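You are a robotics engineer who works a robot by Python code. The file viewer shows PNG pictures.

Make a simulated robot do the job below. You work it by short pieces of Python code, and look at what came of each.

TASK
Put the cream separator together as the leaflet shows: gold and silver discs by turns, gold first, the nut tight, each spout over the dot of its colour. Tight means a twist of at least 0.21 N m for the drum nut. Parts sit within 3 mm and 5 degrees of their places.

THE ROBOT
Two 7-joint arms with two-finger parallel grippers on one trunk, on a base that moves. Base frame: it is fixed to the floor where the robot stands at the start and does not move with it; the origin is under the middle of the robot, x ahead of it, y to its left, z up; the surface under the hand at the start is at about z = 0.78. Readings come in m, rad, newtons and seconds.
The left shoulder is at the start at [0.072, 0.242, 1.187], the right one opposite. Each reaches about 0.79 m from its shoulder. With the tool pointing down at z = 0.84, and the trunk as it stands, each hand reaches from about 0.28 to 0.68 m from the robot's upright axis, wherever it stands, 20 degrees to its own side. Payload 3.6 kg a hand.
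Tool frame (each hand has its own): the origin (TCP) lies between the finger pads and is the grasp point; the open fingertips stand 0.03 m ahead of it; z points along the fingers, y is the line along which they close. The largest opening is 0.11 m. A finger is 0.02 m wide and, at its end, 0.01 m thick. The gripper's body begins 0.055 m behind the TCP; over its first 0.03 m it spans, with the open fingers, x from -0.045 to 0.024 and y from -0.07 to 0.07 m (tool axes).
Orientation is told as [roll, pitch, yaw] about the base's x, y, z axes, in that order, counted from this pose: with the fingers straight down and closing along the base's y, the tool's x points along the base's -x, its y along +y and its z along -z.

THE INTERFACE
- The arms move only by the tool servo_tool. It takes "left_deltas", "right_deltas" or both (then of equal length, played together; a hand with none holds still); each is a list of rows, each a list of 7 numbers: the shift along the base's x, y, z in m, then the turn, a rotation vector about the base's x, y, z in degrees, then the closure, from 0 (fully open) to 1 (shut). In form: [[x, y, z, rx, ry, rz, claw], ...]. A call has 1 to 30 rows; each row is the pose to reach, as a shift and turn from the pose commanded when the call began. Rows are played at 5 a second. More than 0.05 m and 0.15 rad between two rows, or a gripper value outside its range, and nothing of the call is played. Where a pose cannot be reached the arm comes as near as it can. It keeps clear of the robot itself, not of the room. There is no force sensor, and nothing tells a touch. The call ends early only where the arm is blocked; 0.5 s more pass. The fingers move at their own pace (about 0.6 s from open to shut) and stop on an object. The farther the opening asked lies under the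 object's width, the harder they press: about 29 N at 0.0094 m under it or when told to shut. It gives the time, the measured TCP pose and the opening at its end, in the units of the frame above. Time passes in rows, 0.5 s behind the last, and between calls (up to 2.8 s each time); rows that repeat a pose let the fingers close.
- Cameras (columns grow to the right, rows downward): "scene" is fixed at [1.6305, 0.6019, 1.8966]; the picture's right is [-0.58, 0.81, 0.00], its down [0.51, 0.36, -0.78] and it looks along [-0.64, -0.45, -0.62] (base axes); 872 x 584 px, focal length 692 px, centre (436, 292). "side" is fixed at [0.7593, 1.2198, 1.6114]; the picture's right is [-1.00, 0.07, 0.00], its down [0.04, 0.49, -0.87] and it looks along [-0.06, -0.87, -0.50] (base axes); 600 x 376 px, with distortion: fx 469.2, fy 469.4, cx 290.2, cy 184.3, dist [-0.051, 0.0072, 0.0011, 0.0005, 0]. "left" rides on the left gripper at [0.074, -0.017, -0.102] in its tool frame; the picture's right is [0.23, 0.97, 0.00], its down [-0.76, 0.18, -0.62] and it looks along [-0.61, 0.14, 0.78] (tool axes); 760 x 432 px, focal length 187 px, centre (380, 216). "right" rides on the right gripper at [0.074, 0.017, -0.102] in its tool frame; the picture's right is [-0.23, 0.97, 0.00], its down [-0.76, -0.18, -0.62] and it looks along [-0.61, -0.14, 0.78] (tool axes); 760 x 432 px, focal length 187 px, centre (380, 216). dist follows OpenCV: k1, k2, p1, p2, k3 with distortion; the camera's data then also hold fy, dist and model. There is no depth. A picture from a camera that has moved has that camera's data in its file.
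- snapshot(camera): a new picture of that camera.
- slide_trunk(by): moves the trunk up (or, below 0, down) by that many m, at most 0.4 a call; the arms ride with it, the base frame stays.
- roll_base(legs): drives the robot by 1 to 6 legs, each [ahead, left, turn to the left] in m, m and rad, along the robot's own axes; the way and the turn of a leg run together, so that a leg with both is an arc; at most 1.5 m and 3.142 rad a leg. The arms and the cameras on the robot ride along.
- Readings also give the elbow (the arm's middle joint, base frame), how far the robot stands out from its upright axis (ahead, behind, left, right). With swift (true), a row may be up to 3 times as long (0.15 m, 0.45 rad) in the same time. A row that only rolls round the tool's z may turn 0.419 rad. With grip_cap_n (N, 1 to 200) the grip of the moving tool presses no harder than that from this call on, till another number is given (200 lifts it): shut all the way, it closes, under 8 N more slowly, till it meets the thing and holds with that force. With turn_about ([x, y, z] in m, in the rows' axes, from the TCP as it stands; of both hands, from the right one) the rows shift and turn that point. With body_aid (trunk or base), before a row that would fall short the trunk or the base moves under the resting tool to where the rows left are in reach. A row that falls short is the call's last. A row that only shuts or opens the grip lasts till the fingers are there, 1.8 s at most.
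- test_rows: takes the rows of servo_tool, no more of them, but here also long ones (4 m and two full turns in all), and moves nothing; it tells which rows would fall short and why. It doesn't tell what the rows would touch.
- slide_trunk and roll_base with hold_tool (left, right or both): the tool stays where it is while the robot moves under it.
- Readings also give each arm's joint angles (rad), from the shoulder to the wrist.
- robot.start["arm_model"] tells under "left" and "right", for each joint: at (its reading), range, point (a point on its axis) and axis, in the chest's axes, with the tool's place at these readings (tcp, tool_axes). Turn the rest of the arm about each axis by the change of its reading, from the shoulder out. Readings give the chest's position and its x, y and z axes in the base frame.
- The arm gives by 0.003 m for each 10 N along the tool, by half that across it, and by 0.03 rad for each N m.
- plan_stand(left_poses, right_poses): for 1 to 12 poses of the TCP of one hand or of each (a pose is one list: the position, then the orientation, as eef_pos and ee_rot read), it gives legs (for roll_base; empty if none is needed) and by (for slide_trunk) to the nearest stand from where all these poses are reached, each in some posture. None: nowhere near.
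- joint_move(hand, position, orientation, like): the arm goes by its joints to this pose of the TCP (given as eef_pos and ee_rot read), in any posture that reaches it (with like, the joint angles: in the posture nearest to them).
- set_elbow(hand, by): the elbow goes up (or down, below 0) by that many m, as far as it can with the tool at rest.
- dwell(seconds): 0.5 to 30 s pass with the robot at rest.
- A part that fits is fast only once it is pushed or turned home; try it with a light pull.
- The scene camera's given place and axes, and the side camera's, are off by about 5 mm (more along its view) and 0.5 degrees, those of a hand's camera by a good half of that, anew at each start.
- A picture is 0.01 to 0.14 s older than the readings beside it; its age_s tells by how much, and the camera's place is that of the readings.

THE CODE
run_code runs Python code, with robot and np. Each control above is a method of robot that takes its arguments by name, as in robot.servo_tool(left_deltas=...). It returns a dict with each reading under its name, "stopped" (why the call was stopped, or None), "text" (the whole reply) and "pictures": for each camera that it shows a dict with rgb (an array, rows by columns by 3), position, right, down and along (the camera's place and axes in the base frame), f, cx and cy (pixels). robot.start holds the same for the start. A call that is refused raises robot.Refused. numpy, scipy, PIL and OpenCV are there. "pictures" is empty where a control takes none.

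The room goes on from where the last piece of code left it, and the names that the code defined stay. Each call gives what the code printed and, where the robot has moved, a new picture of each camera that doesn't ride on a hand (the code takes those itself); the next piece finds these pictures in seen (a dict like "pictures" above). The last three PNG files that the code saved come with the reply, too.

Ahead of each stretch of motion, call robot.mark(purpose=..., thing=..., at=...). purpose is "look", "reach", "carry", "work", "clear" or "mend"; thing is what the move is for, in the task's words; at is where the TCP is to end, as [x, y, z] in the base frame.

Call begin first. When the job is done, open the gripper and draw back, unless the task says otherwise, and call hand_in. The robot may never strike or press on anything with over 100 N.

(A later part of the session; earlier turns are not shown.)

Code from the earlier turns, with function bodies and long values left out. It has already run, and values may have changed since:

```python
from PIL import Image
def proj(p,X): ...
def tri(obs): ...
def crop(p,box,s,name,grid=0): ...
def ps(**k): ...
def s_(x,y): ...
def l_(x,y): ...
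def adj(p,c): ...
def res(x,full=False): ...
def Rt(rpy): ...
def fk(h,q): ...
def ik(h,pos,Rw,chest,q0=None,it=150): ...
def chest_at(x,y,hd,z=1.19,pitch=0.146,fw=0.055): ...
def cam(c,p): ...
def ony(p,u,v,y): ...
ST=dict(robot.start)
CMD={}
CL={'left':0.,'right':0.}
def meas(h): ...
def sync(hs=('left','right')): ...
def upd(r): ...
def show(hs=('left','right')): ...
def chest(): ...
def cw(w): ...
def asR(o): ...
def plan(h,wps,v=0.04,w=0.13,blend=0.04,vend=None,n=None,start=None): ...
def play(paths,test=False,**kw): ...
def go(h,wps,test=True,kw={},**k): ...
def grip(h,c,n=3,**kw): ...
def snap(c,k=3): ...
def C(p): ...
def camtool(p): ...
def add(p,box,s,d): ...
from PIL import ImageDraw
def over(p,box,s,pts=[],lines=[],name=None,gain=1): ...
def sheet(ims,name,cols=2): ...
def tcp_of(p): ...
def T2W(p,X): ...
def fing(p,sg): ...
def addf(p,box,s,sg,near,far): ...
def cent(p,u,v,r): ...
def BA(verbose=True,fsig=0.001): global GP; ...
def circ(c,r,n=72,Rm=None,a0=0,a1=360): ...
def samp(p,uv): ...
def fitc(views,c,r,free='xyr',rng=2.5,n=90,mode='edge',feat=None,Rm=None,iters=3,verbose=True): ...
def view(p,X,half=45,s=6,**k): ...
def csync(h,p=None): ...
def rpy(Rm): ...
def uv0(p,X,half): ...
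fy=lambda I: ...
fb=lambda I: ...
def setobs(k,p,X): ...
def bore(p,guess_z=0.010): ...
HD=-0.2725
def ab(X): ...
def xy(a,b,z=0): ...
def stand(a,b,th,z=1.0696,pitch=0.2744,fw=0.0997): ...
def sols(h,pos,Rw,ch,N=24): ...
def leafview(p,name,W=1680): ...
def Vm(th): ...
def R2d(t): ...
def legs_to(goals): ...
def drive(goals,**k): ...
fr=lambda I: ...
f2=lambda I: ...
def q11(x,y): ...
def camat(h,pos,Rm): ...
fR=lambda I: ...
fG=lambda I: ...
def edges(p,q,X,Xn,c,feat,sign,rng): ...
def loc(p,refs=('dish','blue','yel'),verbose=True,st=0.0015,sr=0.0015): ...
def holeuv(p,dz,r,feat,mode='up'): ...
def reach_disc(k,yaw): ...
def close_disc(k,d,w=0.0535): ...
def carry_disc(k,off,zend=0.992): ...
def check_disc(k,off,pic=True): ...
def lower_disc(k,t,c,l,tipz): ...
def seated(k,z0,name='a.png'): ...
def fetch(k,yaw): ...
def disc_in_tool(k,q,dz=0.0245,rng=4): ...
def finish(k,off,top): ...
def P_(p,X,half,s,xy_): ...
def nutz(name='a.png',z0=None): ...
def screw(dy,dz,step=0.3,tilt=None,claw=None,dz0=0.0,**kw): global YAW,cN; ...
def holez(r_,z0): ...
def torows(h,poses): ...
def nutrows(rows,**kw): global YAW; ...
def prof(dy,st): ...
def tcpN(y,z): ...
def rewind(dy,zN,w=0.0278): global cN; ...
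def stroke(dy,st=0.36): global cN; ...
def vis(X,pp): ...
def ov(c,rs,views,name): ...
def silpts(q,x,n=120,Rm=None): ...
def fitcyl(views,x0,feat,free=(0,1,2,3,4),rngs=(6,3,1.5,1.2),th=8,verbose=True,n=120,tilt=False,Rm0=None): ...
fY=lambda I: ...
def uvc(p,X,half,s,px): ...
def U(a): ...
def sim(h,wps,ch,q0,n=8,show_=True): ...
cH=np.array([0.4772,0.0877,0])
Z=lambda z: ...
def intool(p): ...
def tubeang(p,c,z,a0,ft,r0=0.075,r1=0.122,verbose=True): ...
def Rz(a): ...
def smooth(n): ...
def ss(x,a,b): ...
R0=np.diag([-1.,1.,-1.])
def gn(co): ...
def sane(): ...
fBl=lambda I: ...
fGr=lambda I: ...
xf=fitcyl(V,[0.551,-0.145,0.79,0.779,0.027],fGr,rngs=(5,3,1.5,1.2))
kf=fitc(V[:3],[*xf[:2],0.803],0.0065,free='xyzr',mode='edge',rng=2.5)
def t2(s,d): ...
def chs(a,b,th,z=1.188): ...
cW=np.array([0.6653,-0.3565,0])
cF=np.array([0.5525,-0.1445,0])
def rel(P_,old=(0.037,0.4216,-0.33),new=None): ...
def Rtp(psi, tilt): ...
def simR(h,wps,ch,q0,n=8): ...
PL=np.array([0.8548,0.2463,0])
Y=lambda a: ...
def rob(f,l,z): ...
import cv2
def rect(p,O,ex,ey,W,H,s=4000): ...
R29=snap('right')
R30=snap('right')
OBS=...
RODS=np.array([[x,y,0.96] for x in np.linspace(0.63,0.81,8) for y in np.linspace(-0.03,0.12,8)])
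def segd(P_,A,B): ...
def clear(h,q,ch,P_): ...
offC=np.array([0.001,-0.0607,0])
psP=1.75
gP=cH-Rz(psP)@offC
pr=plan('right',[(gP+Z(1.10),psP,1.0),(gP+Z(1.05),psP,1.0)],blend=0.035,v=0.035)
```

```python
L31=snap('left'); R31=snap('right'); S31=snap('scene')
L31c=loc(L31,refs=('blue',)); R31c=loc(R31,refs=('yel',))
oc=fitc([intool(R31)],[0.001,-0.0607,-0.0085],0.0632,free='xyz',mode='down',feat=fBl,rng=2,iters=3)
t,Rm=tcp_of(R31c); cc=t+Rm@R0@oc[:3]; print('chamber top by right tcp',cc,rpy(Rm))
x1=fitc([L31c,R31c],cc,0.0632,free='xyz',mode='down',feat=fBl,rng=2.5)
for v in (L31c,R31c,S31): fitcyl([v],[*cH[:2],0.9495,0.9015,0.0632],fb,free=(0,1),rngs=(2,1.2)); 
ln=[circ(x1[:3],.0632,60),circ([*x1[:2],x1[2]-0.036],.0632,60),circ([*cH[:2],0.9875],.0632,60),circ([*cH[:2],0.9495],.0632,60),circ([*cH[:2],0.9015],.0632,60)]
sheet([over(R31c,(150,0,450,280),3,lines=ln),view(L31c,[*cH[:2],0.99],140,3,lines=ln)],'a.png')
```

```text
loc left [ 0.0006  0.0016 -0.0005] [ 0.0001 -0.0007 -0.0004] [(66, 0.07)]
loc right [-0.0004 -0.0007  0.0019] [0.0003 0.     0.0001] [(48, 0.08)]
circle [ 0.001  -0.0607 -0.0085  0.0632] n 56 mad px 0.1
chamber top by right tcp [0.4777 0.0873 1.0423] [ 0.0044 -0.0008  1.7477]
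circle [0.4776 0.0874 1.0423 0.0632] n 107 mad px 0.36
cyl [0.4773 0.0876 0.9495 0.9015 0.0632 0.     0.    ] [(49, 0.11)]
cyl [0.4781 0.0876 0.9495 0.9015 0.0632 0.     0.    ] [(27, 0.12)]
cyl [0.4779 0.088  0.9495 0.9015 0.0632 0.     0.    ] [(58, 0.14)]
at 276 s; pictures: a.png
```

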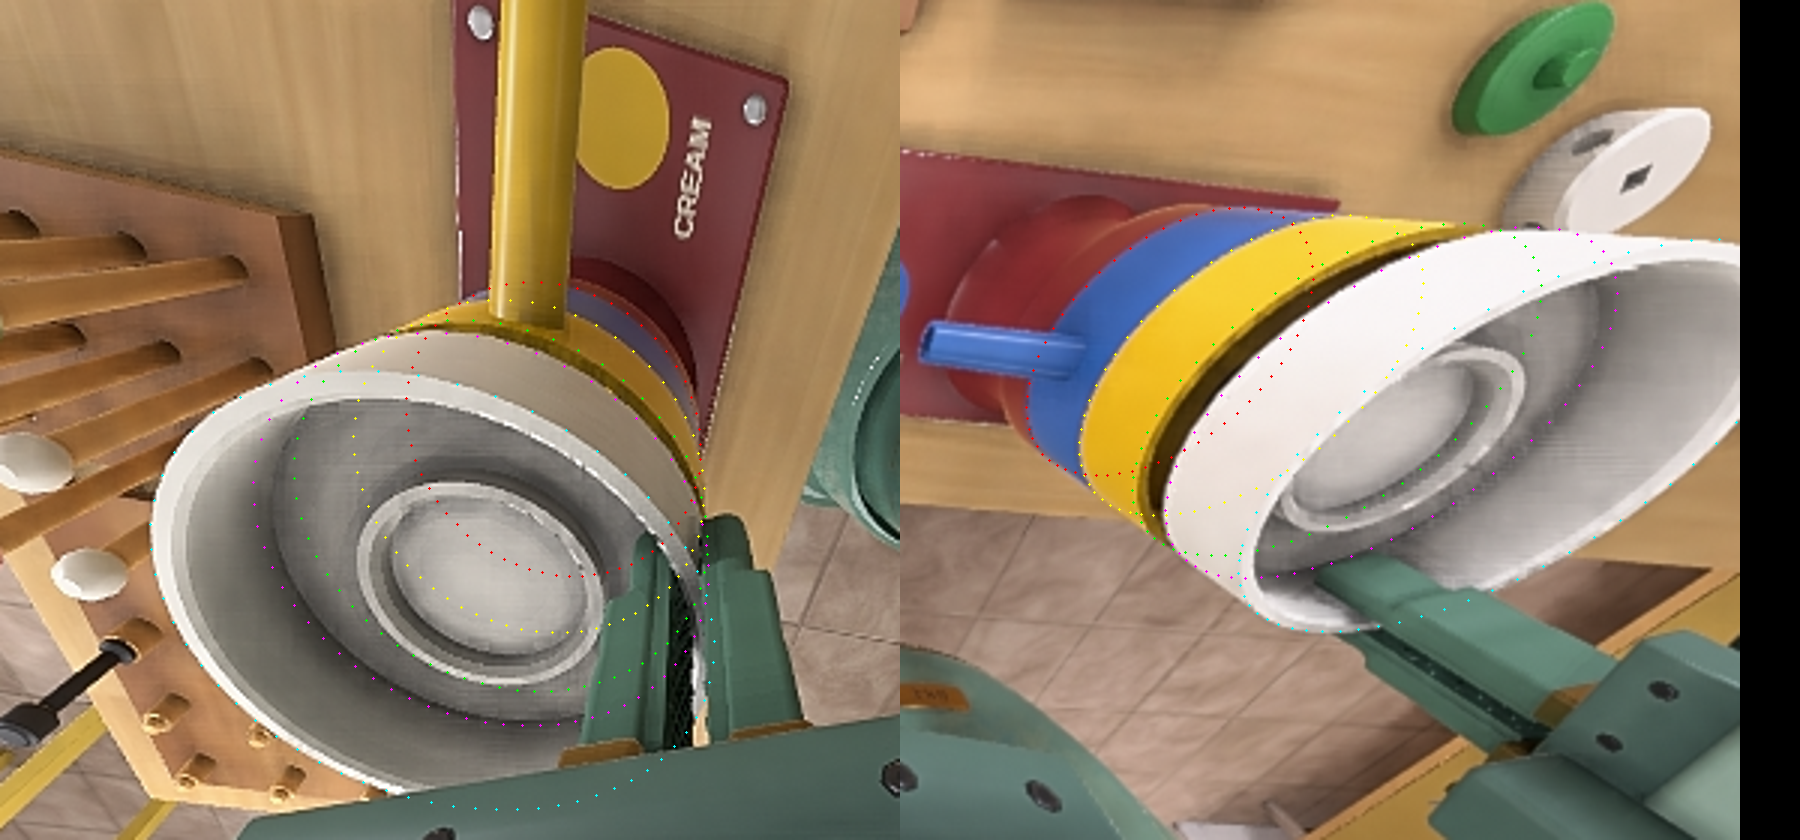

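```python
sane(); p0=CMD['right'][0].copy()+np.array([-0.0001,0.0002,0])
pr=[(p0-Z(d),Y(psP),1.0) for d in (0.004,0.009,0.0135,0.0175,0.0198)]
robot.mark(purpose='carry',thing='white float chamber',at=[float(x) for x in pr[-1][0]]); play({'right':pr}); show(['right'])
```

```text
right [0.4171, 0.077, 1.0354] [-0.001, 0.003, 1.747] w 0.0054 err mm [-0.5  0.9  5.2] q [1.593, 0.394, -1.346, 2.162, -2.358, 2.229, 2.084]
at 278 s; pictures: scene, side
```

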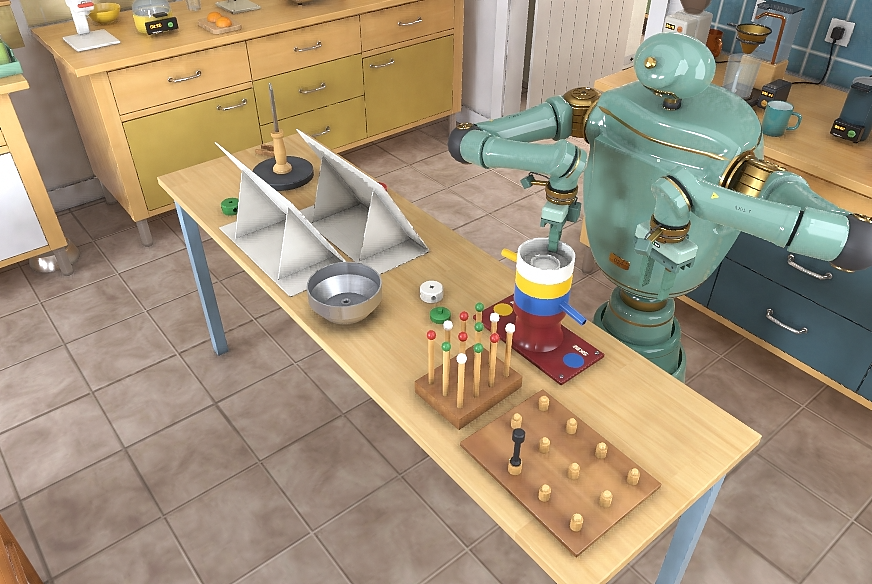

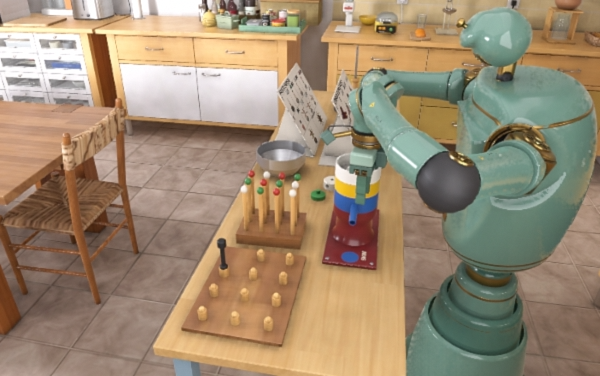

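```python
L32=snap('left'); R32=snap('right'); S32=snap('scene'); D32=snap('side')
L32c=loc(L32,refs=('blue',)); R32c=loc(R32,refs=('yel',))
print('raw tcp',tcp_of(R32)[0],rpy(tcp_of(R32)[1]),'cmd',CMD['right'][0])
oc=fitc([intool(R32)],[0.001,-0.0607,-0.0085],0.0632,free='xyz',mode='down',feat=fBl,rng=3,iters=4)
t,Rm=tcp_of(R32c); cc=t+Rm@R0@oc[:3]; print('chamber top by right tcp',cc,rpy(Rm))
x1=fitc([L32c,R32c],cc,0.0632,free='xyz',mode='down',feat=fBl,rng=2.5)
ln=[circ([*cH[:2],1.0235],.0632,60),circ([*cH[:2],0.9875],.0632,60),circ([*cH[:2],0.9495],.0632,60),circ([*cH[:2],0.9015],.0632,60)]
sheet([over(R32c,(150,0,450,280),3,lines=ln),view(L32c,[*cH[:2],0.99],140,3,lines=ln),view(S32,[*cH[:2],0.98],52,8,lines=ln),view(L32c,[*cH[:2],0.96],70,6)],'a.png')
```

```text
loc left [ 0.0005  0.0016 -0.0005] [ 0.0001 -0.0007 -0.0004] [(66, 0.06)]
loc right [ 0.0001 -0.0008  0.0019] [ 0.0004 -0.0001 -0.0001] [(51, 0.06)]
raw tcp [0.4183 0.0765 1.0341] [-0.0025  0.0018  1.7456] cmd [0.4176 0.0761 1.0302]
circle [ 0.001  -0.0605 -0.0081  0.0632] n 57 mad px 0.13
chamber top by right tcp [0.4778 0.0872 1.028 ] [-0.0026  0.0022  1.7456]
circle [0.4782 0.0873 1.0278 0.0632] n 99 mad px 0.23
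at 278 s; pictures: a.png
```

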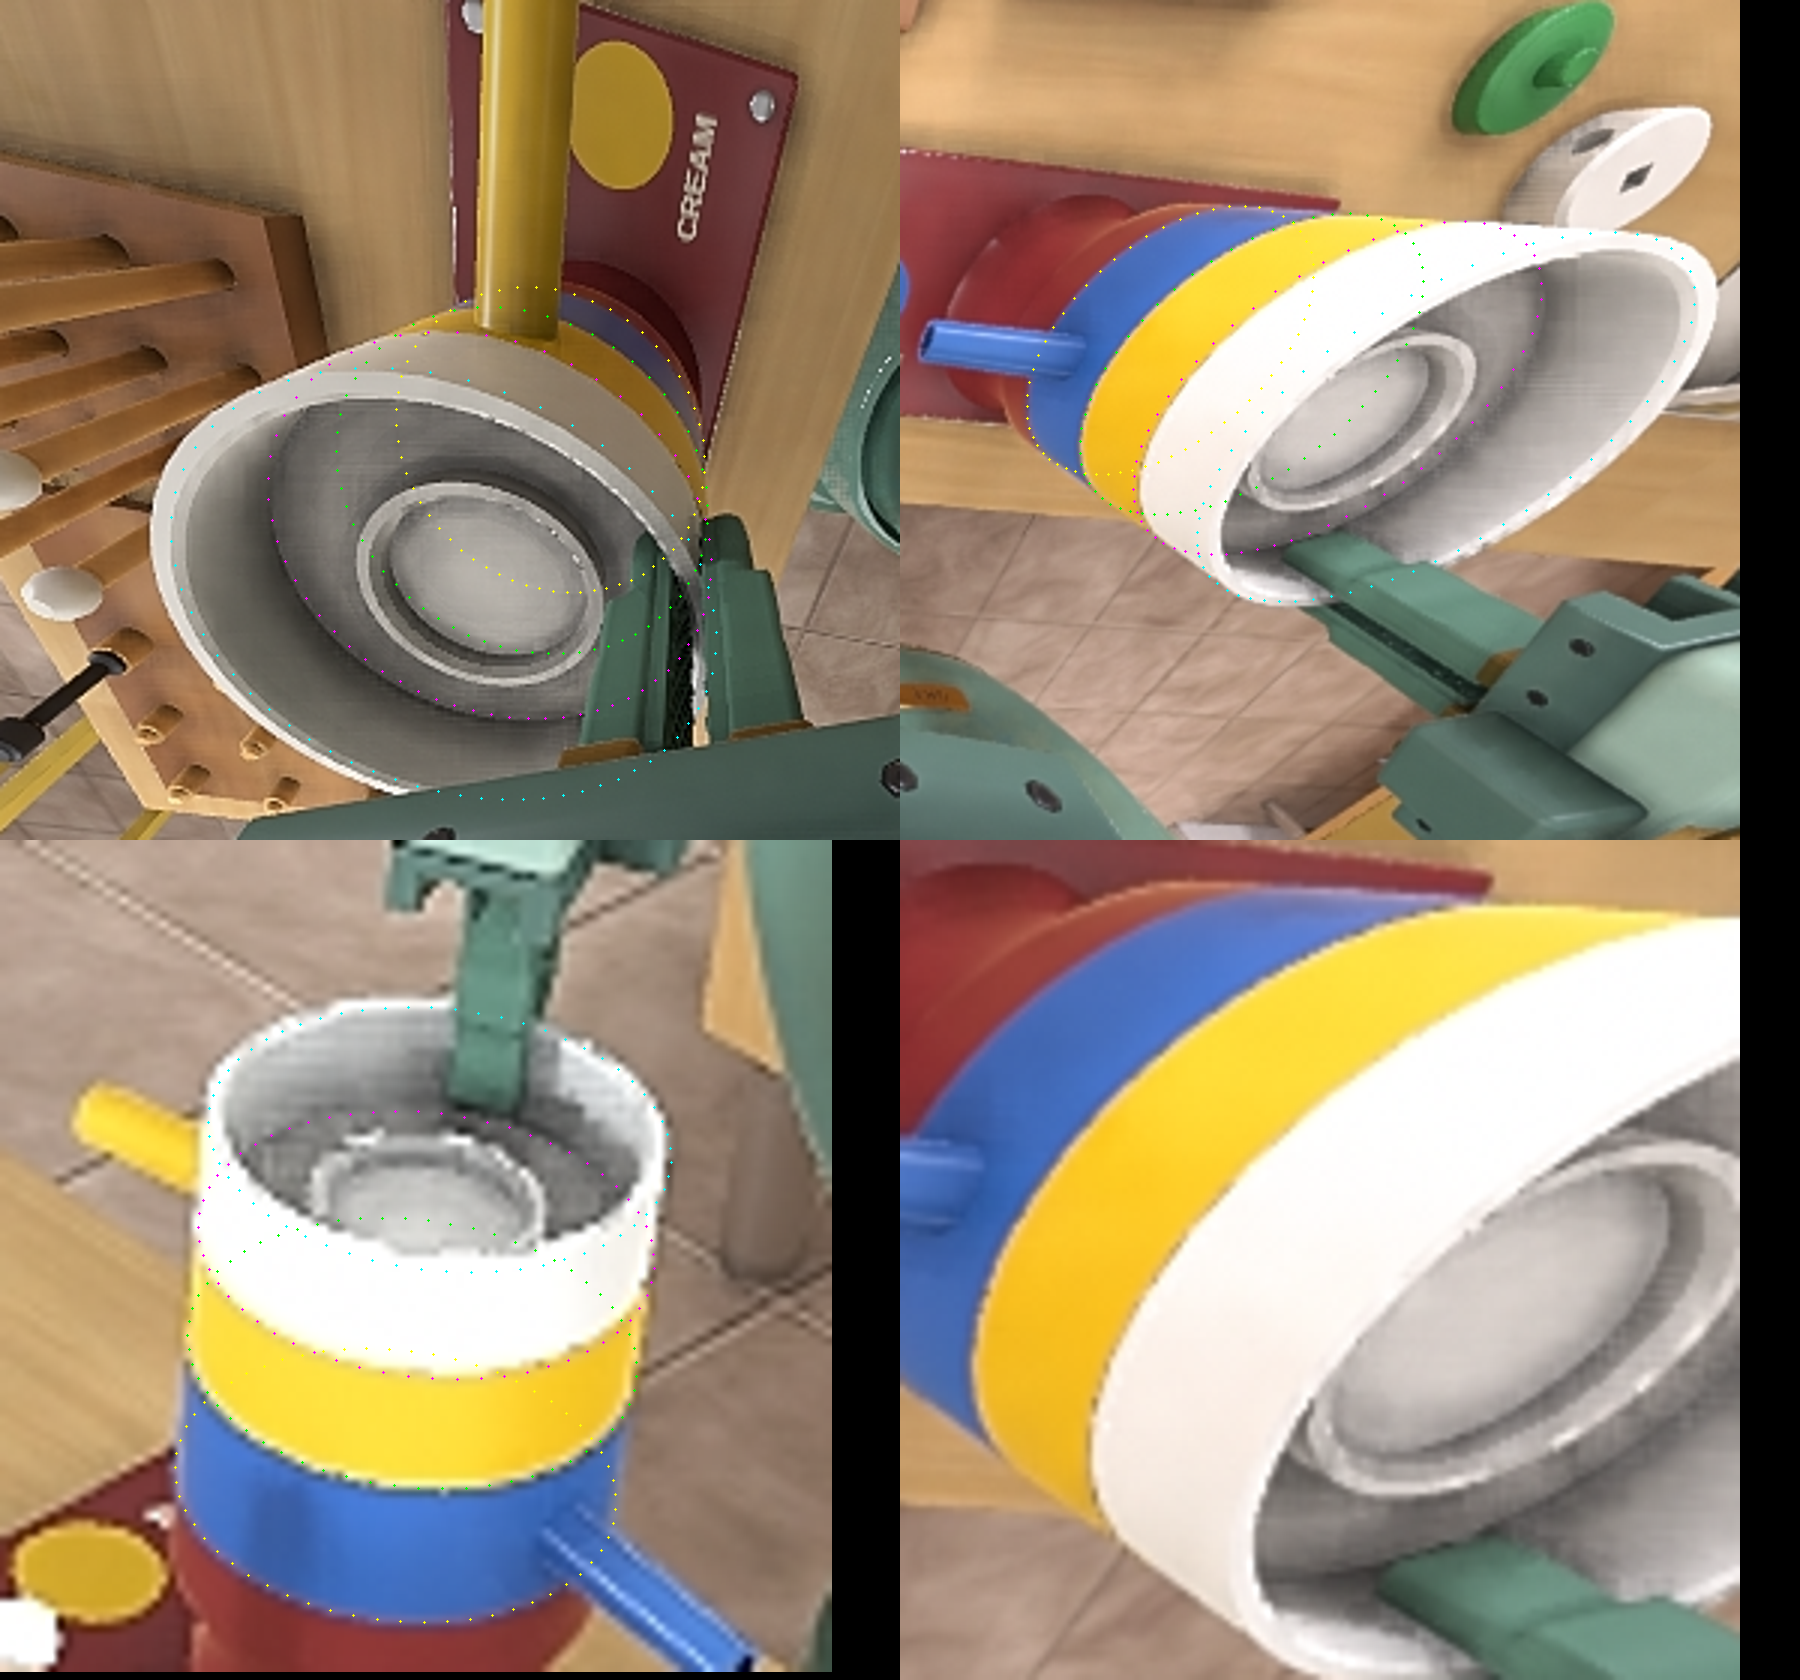

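```python
def prof_z(p,ang,z0,z1,r=0.0632,n=61):
    zs=np.linspace(z0,z1,n); X=np.array([cH+r*U(np.radians(ang))+Z(z) for z in zs]); return zs,samp(p,proj(C(p),X)[None])[0]
def strip(p,a0,a1,z0=0.89,z1=1.05,r=0.0632,s=5000):
    A,Zs=np.meshgrid(np.radians(np.linspace(a0,a1,300)),np.arange(z1,z0,-1/s)); X=np.c_[cH[0]+r*np.cos(A).ravel(),cH[1]+r*np.sin(A).ravel(),Zs.ravel()]
    uv=proj(C(p),X).reshape(*A.shape,2).astype(np.float32)-0.5; im=Image.fromarray(cv2.remap(p['rgb'],uv[...,0],uv[...,1],cv2.INTER_CUBIC)); d=ImageDraw.Draw(im)
    for z in np.arange(np.ceil(z0*100)/100,z1,0.01): d.line([0,(z1-z)*s,12,(z1-z)*s],fill=(0,0,0)); d.text((14,(z1-z)*s-5),'%.2f'%z,fill=(0,0,0))
    return im
sheet([strip(L31c,10,130),strip(L32c,10,130),strip(R31c,-150,-60),strip(R32c,-150,-60),strip(S31,-40,90),strip(S32,-40,90)],'a.png',cols=6)
```

```text
at 278 s; pictures: a.png
```

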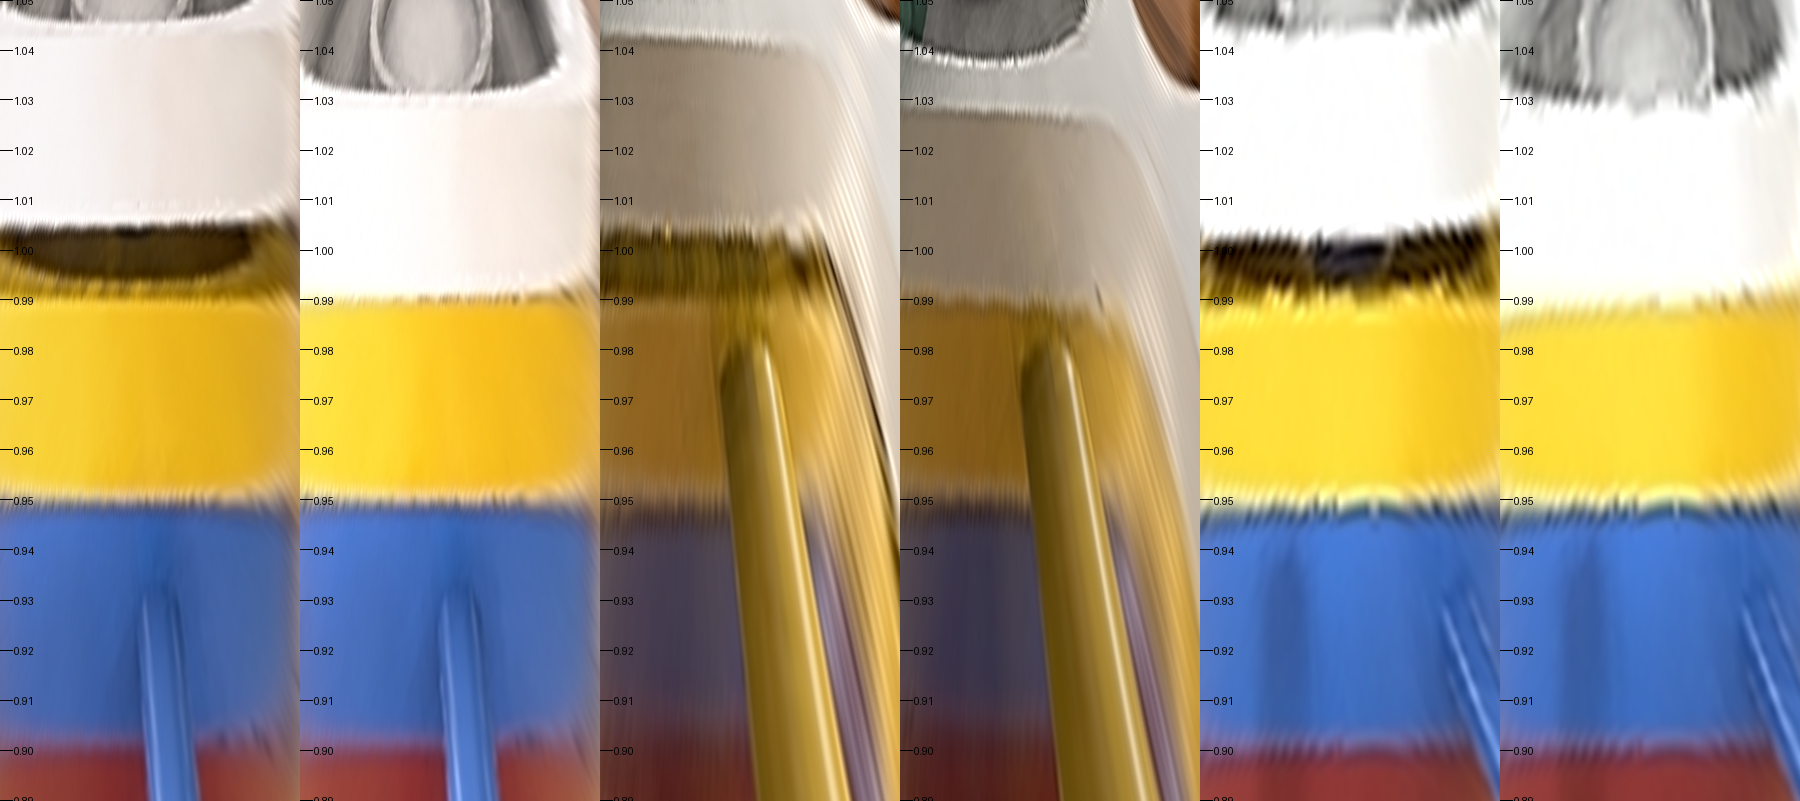

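```python
sane(); p0=CMD['right'][0].copy(); psF=1.4
rel_=[(p0+Z(0.003),Y(psP),cw(0.016)),(p0+Z(0.004),Y(psP),cw(0.016)),(p0+Z(0.018),Y(psP),cw(0.016)),(p0+Z(0.04),Y(psP),cw(0.016))]
pr=plan('right',[(p0+Z(0.055),psP,cw(0.018)),(xy(0.555,0.025,1.06),psF,cw(0.035)),(cF+Z(0.875),psF,cw(0.035))],start=rel_[-1],blend=0.05,v=0.04)
for x in pr: print(ab(x[0]).round(3),x[0][2].round(3))
assert play({'right':rel_+pr},test=True)
robot.mark(purpose='clear',thing='white float chamber',at=[float(x) for x in rel_[-1][0]]); play({'right':rel_})
robot.mark(purpose='reach',thing='green float',at=[float(x) for x in pr[-1][0]]); play({'right':pr}); show(['right'])
```

```text
[0.388 0.179] 1.082
[0.415 0.154] 1.08
[0.445 0.127] 1.076
[0.474 0.1  ] 1.072
[0.504 0.072] 1.067
[0.533 0.045] 1.061
[0.554 0.026] 1.034
[0.56 0.02] 0.995
[0.564 0.016] 0.955
[0.567 0.013] 0.915
[0.57  0.011] 0.888
[0.571 0.009] 0.875
test: every row is in reach
right [0.5519, -0.1458, 0.8734] [0.002, -0.003, 1.396] w 0.0344 err mm [-0.6 -1.3 -1.6] q [1.337, 0.682, -1.408, 1.491, -2.398, 1.772, 1.723]
at 282 s; pictures: scene, side
```

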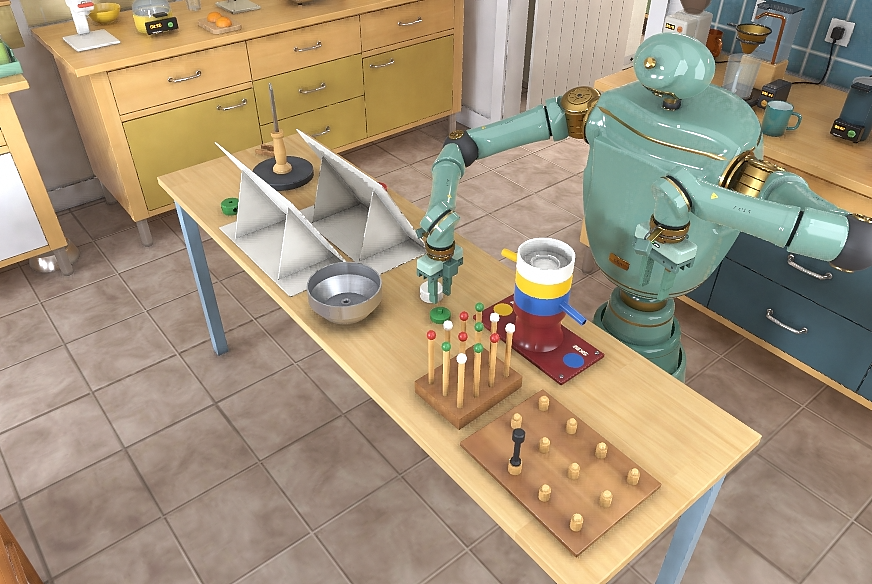

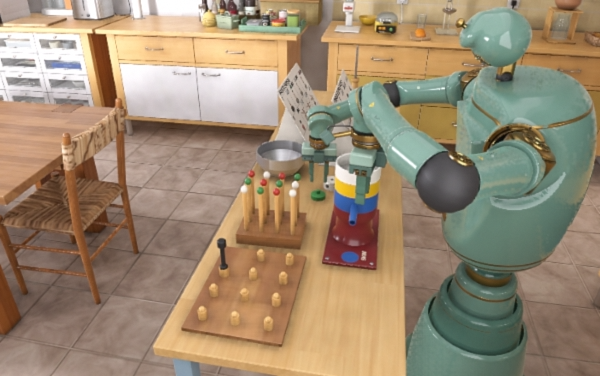

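```python
R33=snap('right'); L33=snap('left'); R33c=loc(R33,refs=('yel',)); L33c=loc(L33,refs=('blue',))
print('tcp raw',tcp_of(R33)[0],'loc',tcp_of(R33c)[0],'cmd',CMD['right'][0])
xf2=fitcyl([R33c,L33c],xf[:5],fGr,rngs=(3,1.5,1.2)); kf2=fitc([R33c,L33c],kf[:3],0.007,free='xyzr',mode='edge',rng=2)
fitc([L33c],[*cH[:2],1.0275],0.0632,free='xy',mode='down',feat=fBl,rng=2)
ln=[circ(xf2[:3],xf2[4],48),circ([*xf2[:2],xf2[3]],xf2[4],48),circ(kf2[:3],kf2[3],24),circ([*kf2[:2],0.796],kf2[3],24),fing(R33c,1),fing(R33c,-1)]
sheet([view(R33c,[*cF[:2],0.80],50,9,lines=ln),view(L33c,[*cF[:2],0.80],50,9,lines=ln)],'a.png'); crop(R33,(0,0,760,432),2,'b.png')
```

```text
loc right [ 0.0004 -0.002   0.0008] [0.0002 0.0002 0.    ] [(66, 0.07)]
loc left [ 0.0006  0.0017 -0.0003] [ 0.0001 -0.0007 -0.0004] [(66, 0.07)]
tcp raw [ 0.552  -0.145   0.8744] loc [ 0.5524 -0.147   0.8752] cmd [ 0.5525 -0.1445  0.875 ]
cyl [ 0.5525 -0.1449  0.7936  0.7815  0.0259  0.      0.    ] [(110, 0.18), (122, 0.09)]
circle [ 0.5526 -0.1457  0.8086  0.0066] n 154 mad px 0.4
circle [0.4771 0.0867 1.0275 0.0632] n 62 mad px 0.12
at 282 s; pictures: a.png, b.png
```

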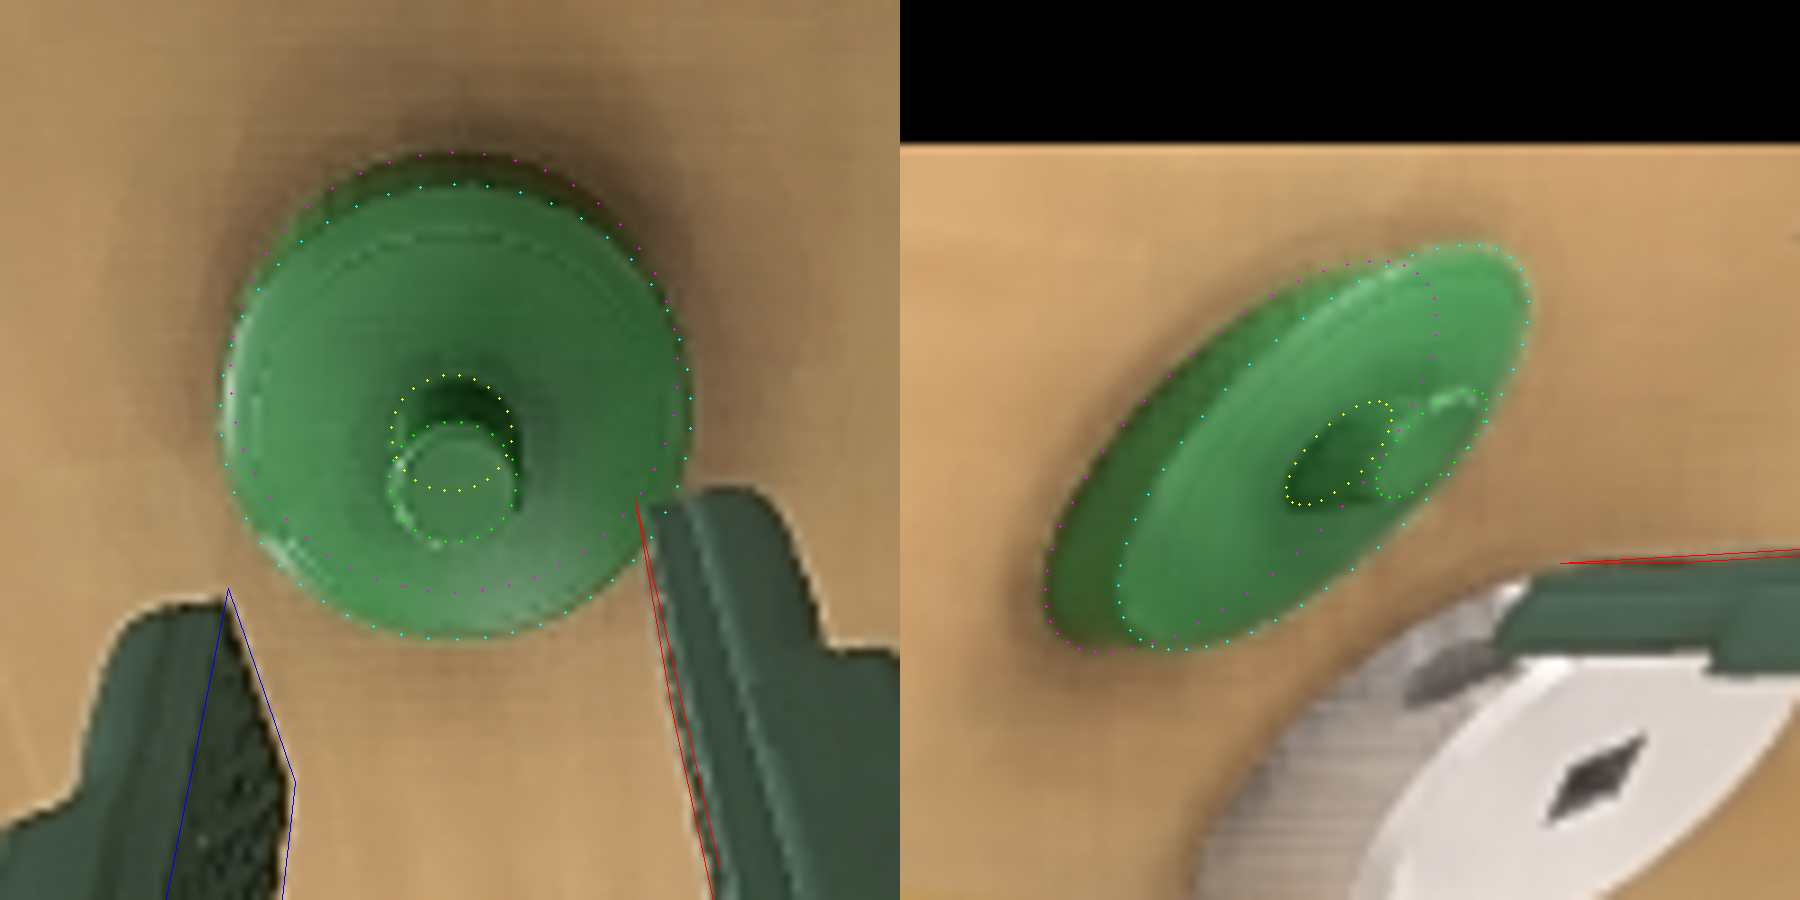

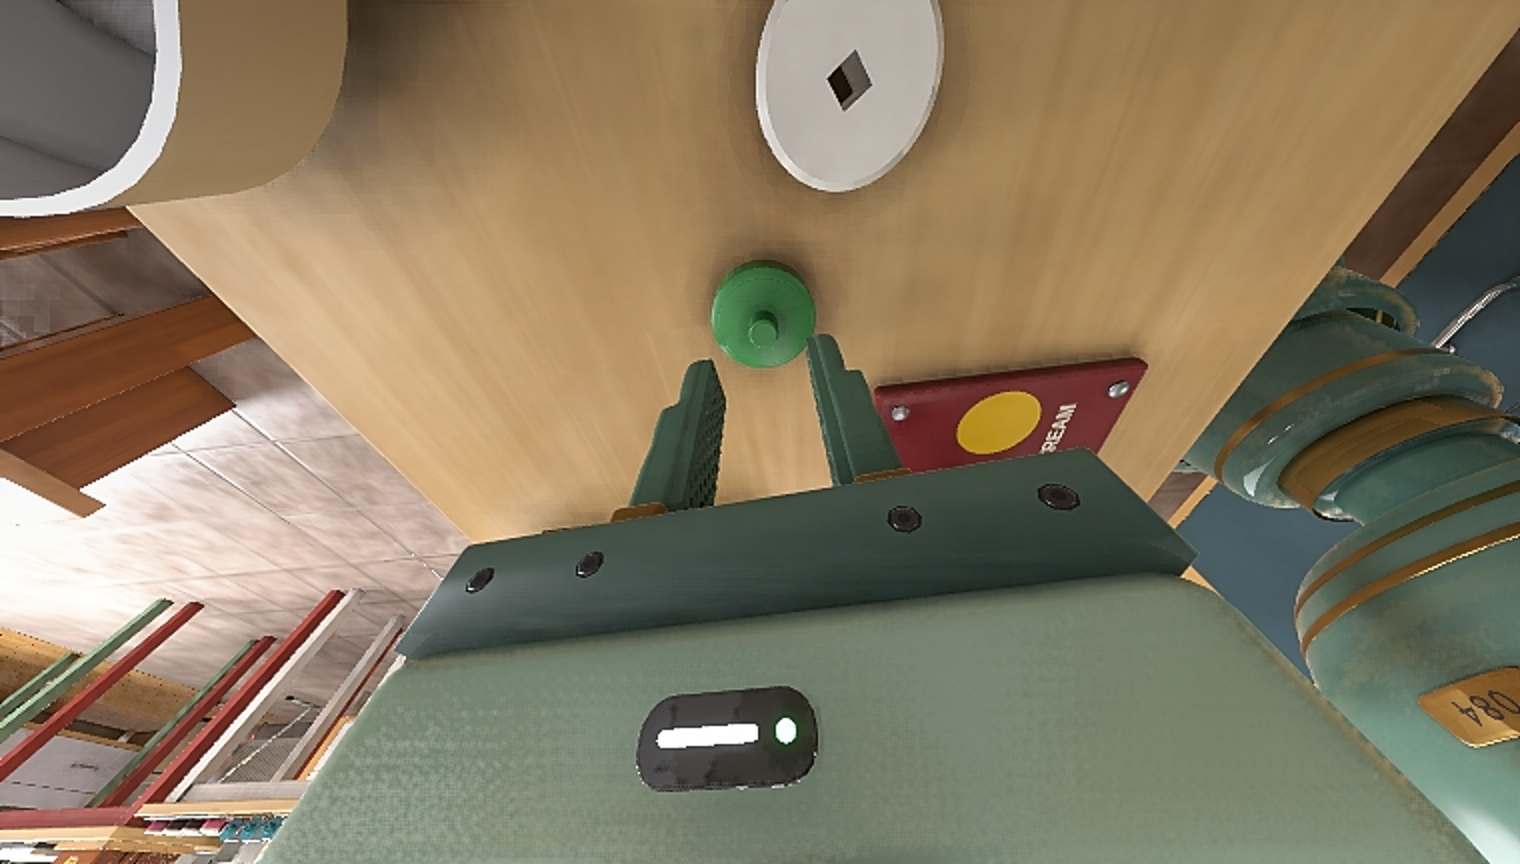

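```python
sane(); gF=CMD['right'][0].copy()+np.array([0.0002,0.0016,0]); gF[2]=0
pr=plan('right',[(gF+Z(0.828),psF,cw(0.026))],v=0.02,n=5); pr+=[pr[-1],(pr[-1][0],pr[-1][1],cw(0.016)),(pr[-1][0],pr[-1][1],cw(0.008)),(pr[-1][0],pr[-1][1],cw(0.008))]
robot.mark(purpose='reach',thing='green float',at=[float(x) for x in pr[-1][0]]); play({'right':pr}); show(['right'])
assert 0.0105<ST['right_width']<0.016
R34=snap('right')
xi=fitcyl([intool(R34)],[0,0,-0.0345,-0.0465,0.0259],fGr,free=(0,1,2,3),rngs=(3,1.5,1.2))
offF=np.r_[xi[:2],0]; gQ=cH-Rz(psF)@offF
pu=plan('right',[(gF+Z(1.04),psF,None),(xy(0.52,0.085,1.10),psF,None),(gQ+Z(1.10),psF,None),(gQ+Z(1.065),psF,None)],blend=0.045,v=0.04)
for x in pu: print(ab(x[0]).round(3),x[0][2].round(3))
assert np.abs(offF).max()<0.004 and play({'right':pu},test=True)
robot.mark(purpose='carry',thing='green float',at=[float(x) for x in pu[-1][0]]); play({'right':pu}); show(['right'])
```

```text
right [0.5523, -0.1437, 0.8276] [-0.001, 0.0, 1.402] w 0.0128 err mm [-0.4 -0.8 -0.4] q [1.251, 0.641, -1.41, 1.412, -2.421, 1.674, 1.735]
cyl [-0.0008 -0.     -0.0347 -0.0475  0.0259  0.      0.    ] [(72, 0.07)]
[0.571 0.011] 0.846
[0.571 0.011] 0.882
[0.571 0.011] 0.922
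[0.571 0.011] 0.961
[0.571 0.011] 1.001
[0.564 0.02 ] 1.038
[0.549 0.043] 1.066
[0.53  0.071] 1.086
[0.509 0.102] 1.098
[0.487 0.135] 1.1
[0.465 0.168] 1.1
[0.444 0.201] 1.097
[0.436 0.214] 1.078
[0.436 0.214] 1.065
test: every row is in reach
right [0.477, 0.0895, 1.066] [0.0, 0.0, 1.402] w 0.0128 err mm [-0.3  1.   1. ] q [1.66, 0.291, -1.309, 1.892, -2.377, 2.297, 2.229]
at 287 s; pictures: scene, side
```

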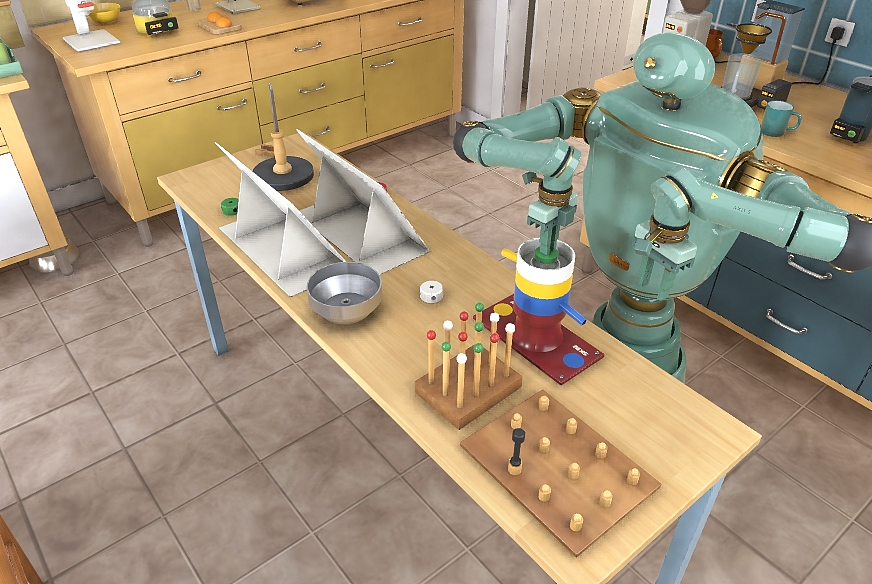

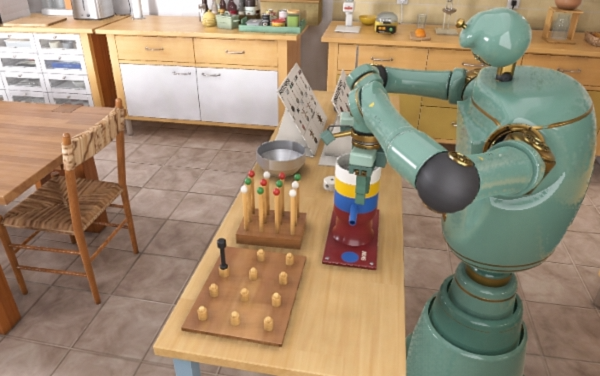

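```python
R35=snap('right'); L35=snap('left'); R35c=loc(R35,refs=('yel',)); L35c=loc(L35,refs=('blue',))
print('tcp raw',tcp_of(R35)[0],'loc',tcp_of(R35c)[0],'cmd',CMD['right'][0])
xi=fitcyl([intool(R35)],xi[:5],fGr,free=(0,1,2,3),rngs=(3,1.5,1.2))
xf3=fitcyl([R35c,L35c],[*cH[:2],1.031,1.018,0.0259],fGr,free=(0,1,2,3),rngs=(3,1.5,1.2))
xr=fitc([R35c,L35c],[*cH[:2],1.0275],0.0632,free='xyz',mode='down',feat=fBl,rng=2)
xcl=fitc([R35c,L35c,L33c],[*cH[:2],1.002],0.0333,free='xyz',mode='down',feat=fBl,rng=2)
# inner floor edge of the collar from earlier unobstructed views
xin=fitc([R32c,L32c,L33c],[*cH[:2],0.994],0.0275,free='zr',mode='down',feat=fBl,rng=2.5)
ln=[circ(xf3[:3],xf3[4],48),circ([*xf3[:2],xf3[3]],xf3[4],48),circ(xcl[:3],xcl[3],48),circ(xin[:3],xin[3],48)]
sheet([view(R35c,[*cH[:2],1.01],56,8,lines=ln),view(L35c,[*cH[:2],1.01],64,7,lines=ln),view(R32c,[*cH[:2],1.0],56,8,lines=ln[2:]),view(L33c,[*cH[:2],1.0],56,8,lines=ln[2:])],'a.png')
```

```text
loc right [ 0.0005 -0.0004 -0.0004] [ 0.0001 -0.0002 -0.0002] [(25, 0.12)]
loc left [ 0.0007  0.0017 -0.0003] [ 0.0002 -0.0007 -0.0005] [(66, 0.06)]
tcp raw [0.4774 0.0885 1.0649] loc [0.4779 0.088  1.0644] cmd [0.4773 0.0885 1.065 ]
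cyl [-0.001  -0.0001 -0.0341 -0.035   0.0259  0.      0.    ] [(86, 0.09)]
cyl [0.4776 0.0867 1.0309 1.0184 0.0259 0.     0.    ] [(54, 0.2), (82, 0.17)]
circle [0.4772 0.0868 1.0274 0.0632] n 113 mad px 0.25
circle [0.4771 0.0866 1.0022 0.0333] n 211 mad px 0.26
circle [0.4772 0.0877 0.9936 0.0285] n 166 mad px 0.33
at 287 s; pictures: a.png
```

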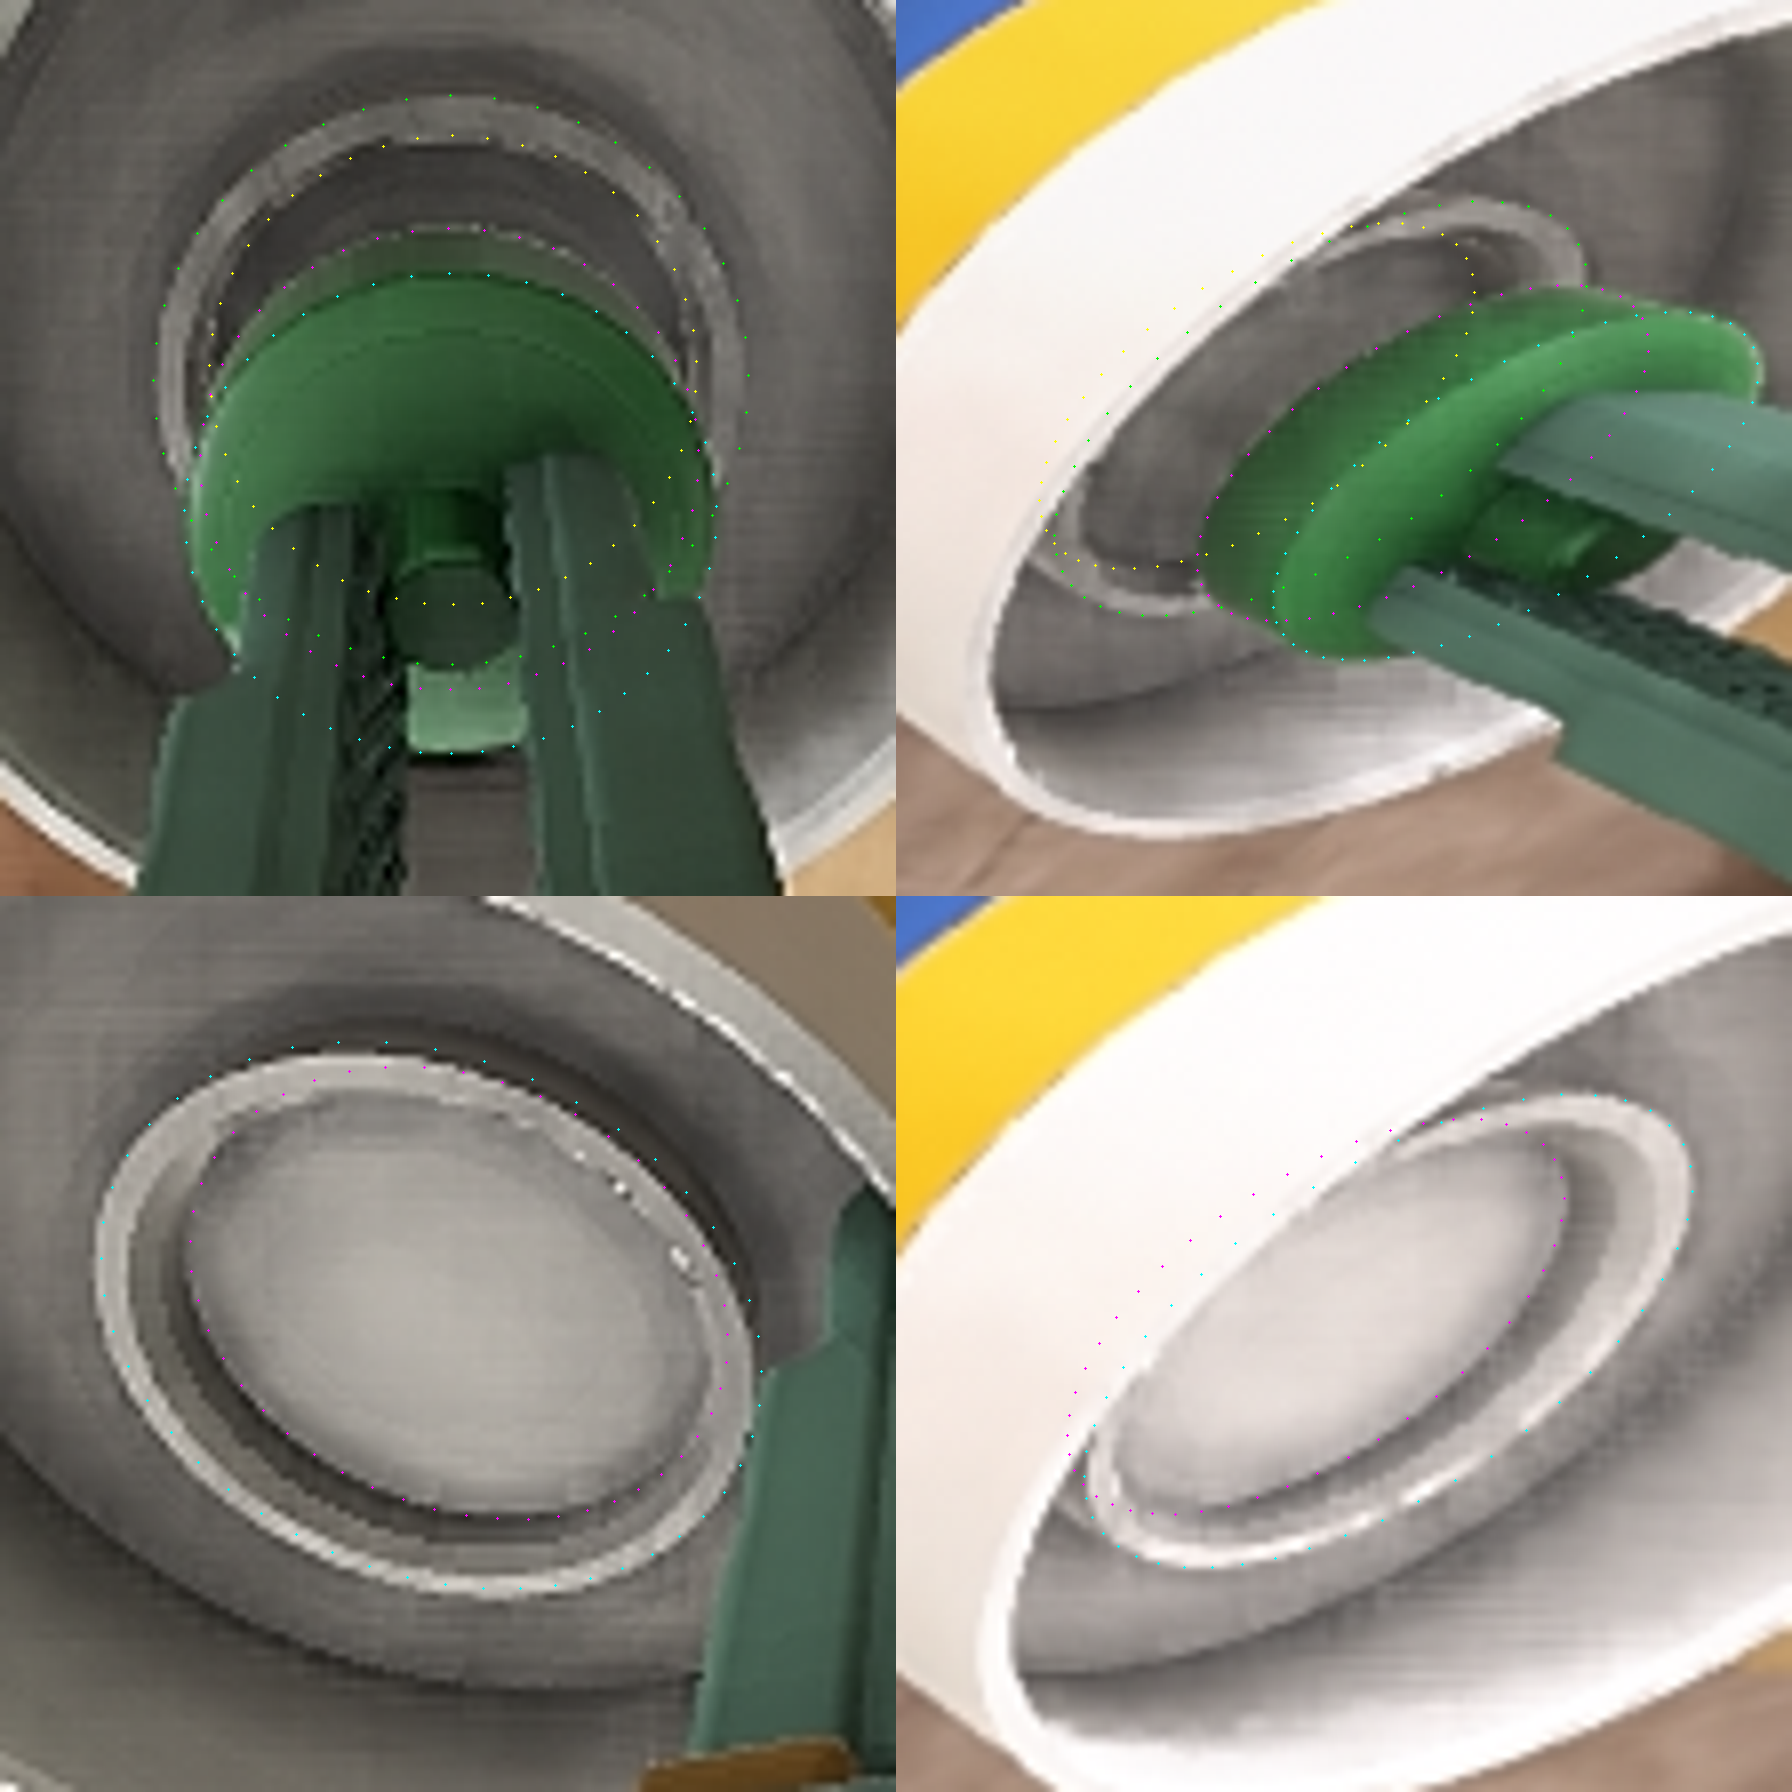

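```python
sane(); p0=CMD['right'][0].copy()+np.array([-0.0004,0.0001,0])
pr=[(p0-Z(d),Y(psF),CL['right']) for d in (0.005,0.011,0.016,0.020,0.022)]
robot.mark(purpose='carry',thing='green float',at=[float(x) for x in pr[-1][0]]); play({'right':pr}); show(['right'])
```

```text
right [0.4761, 0.088, 1.0424] [-0.001, 0.0, 1.402] w 0.0128 err mm [-0.8 -0.6 -0.6] q [1.613, 0.302, -1.332, 1.911, -2.407, 2.262, 2.25]
at 288 s; pictures: scene, side
```

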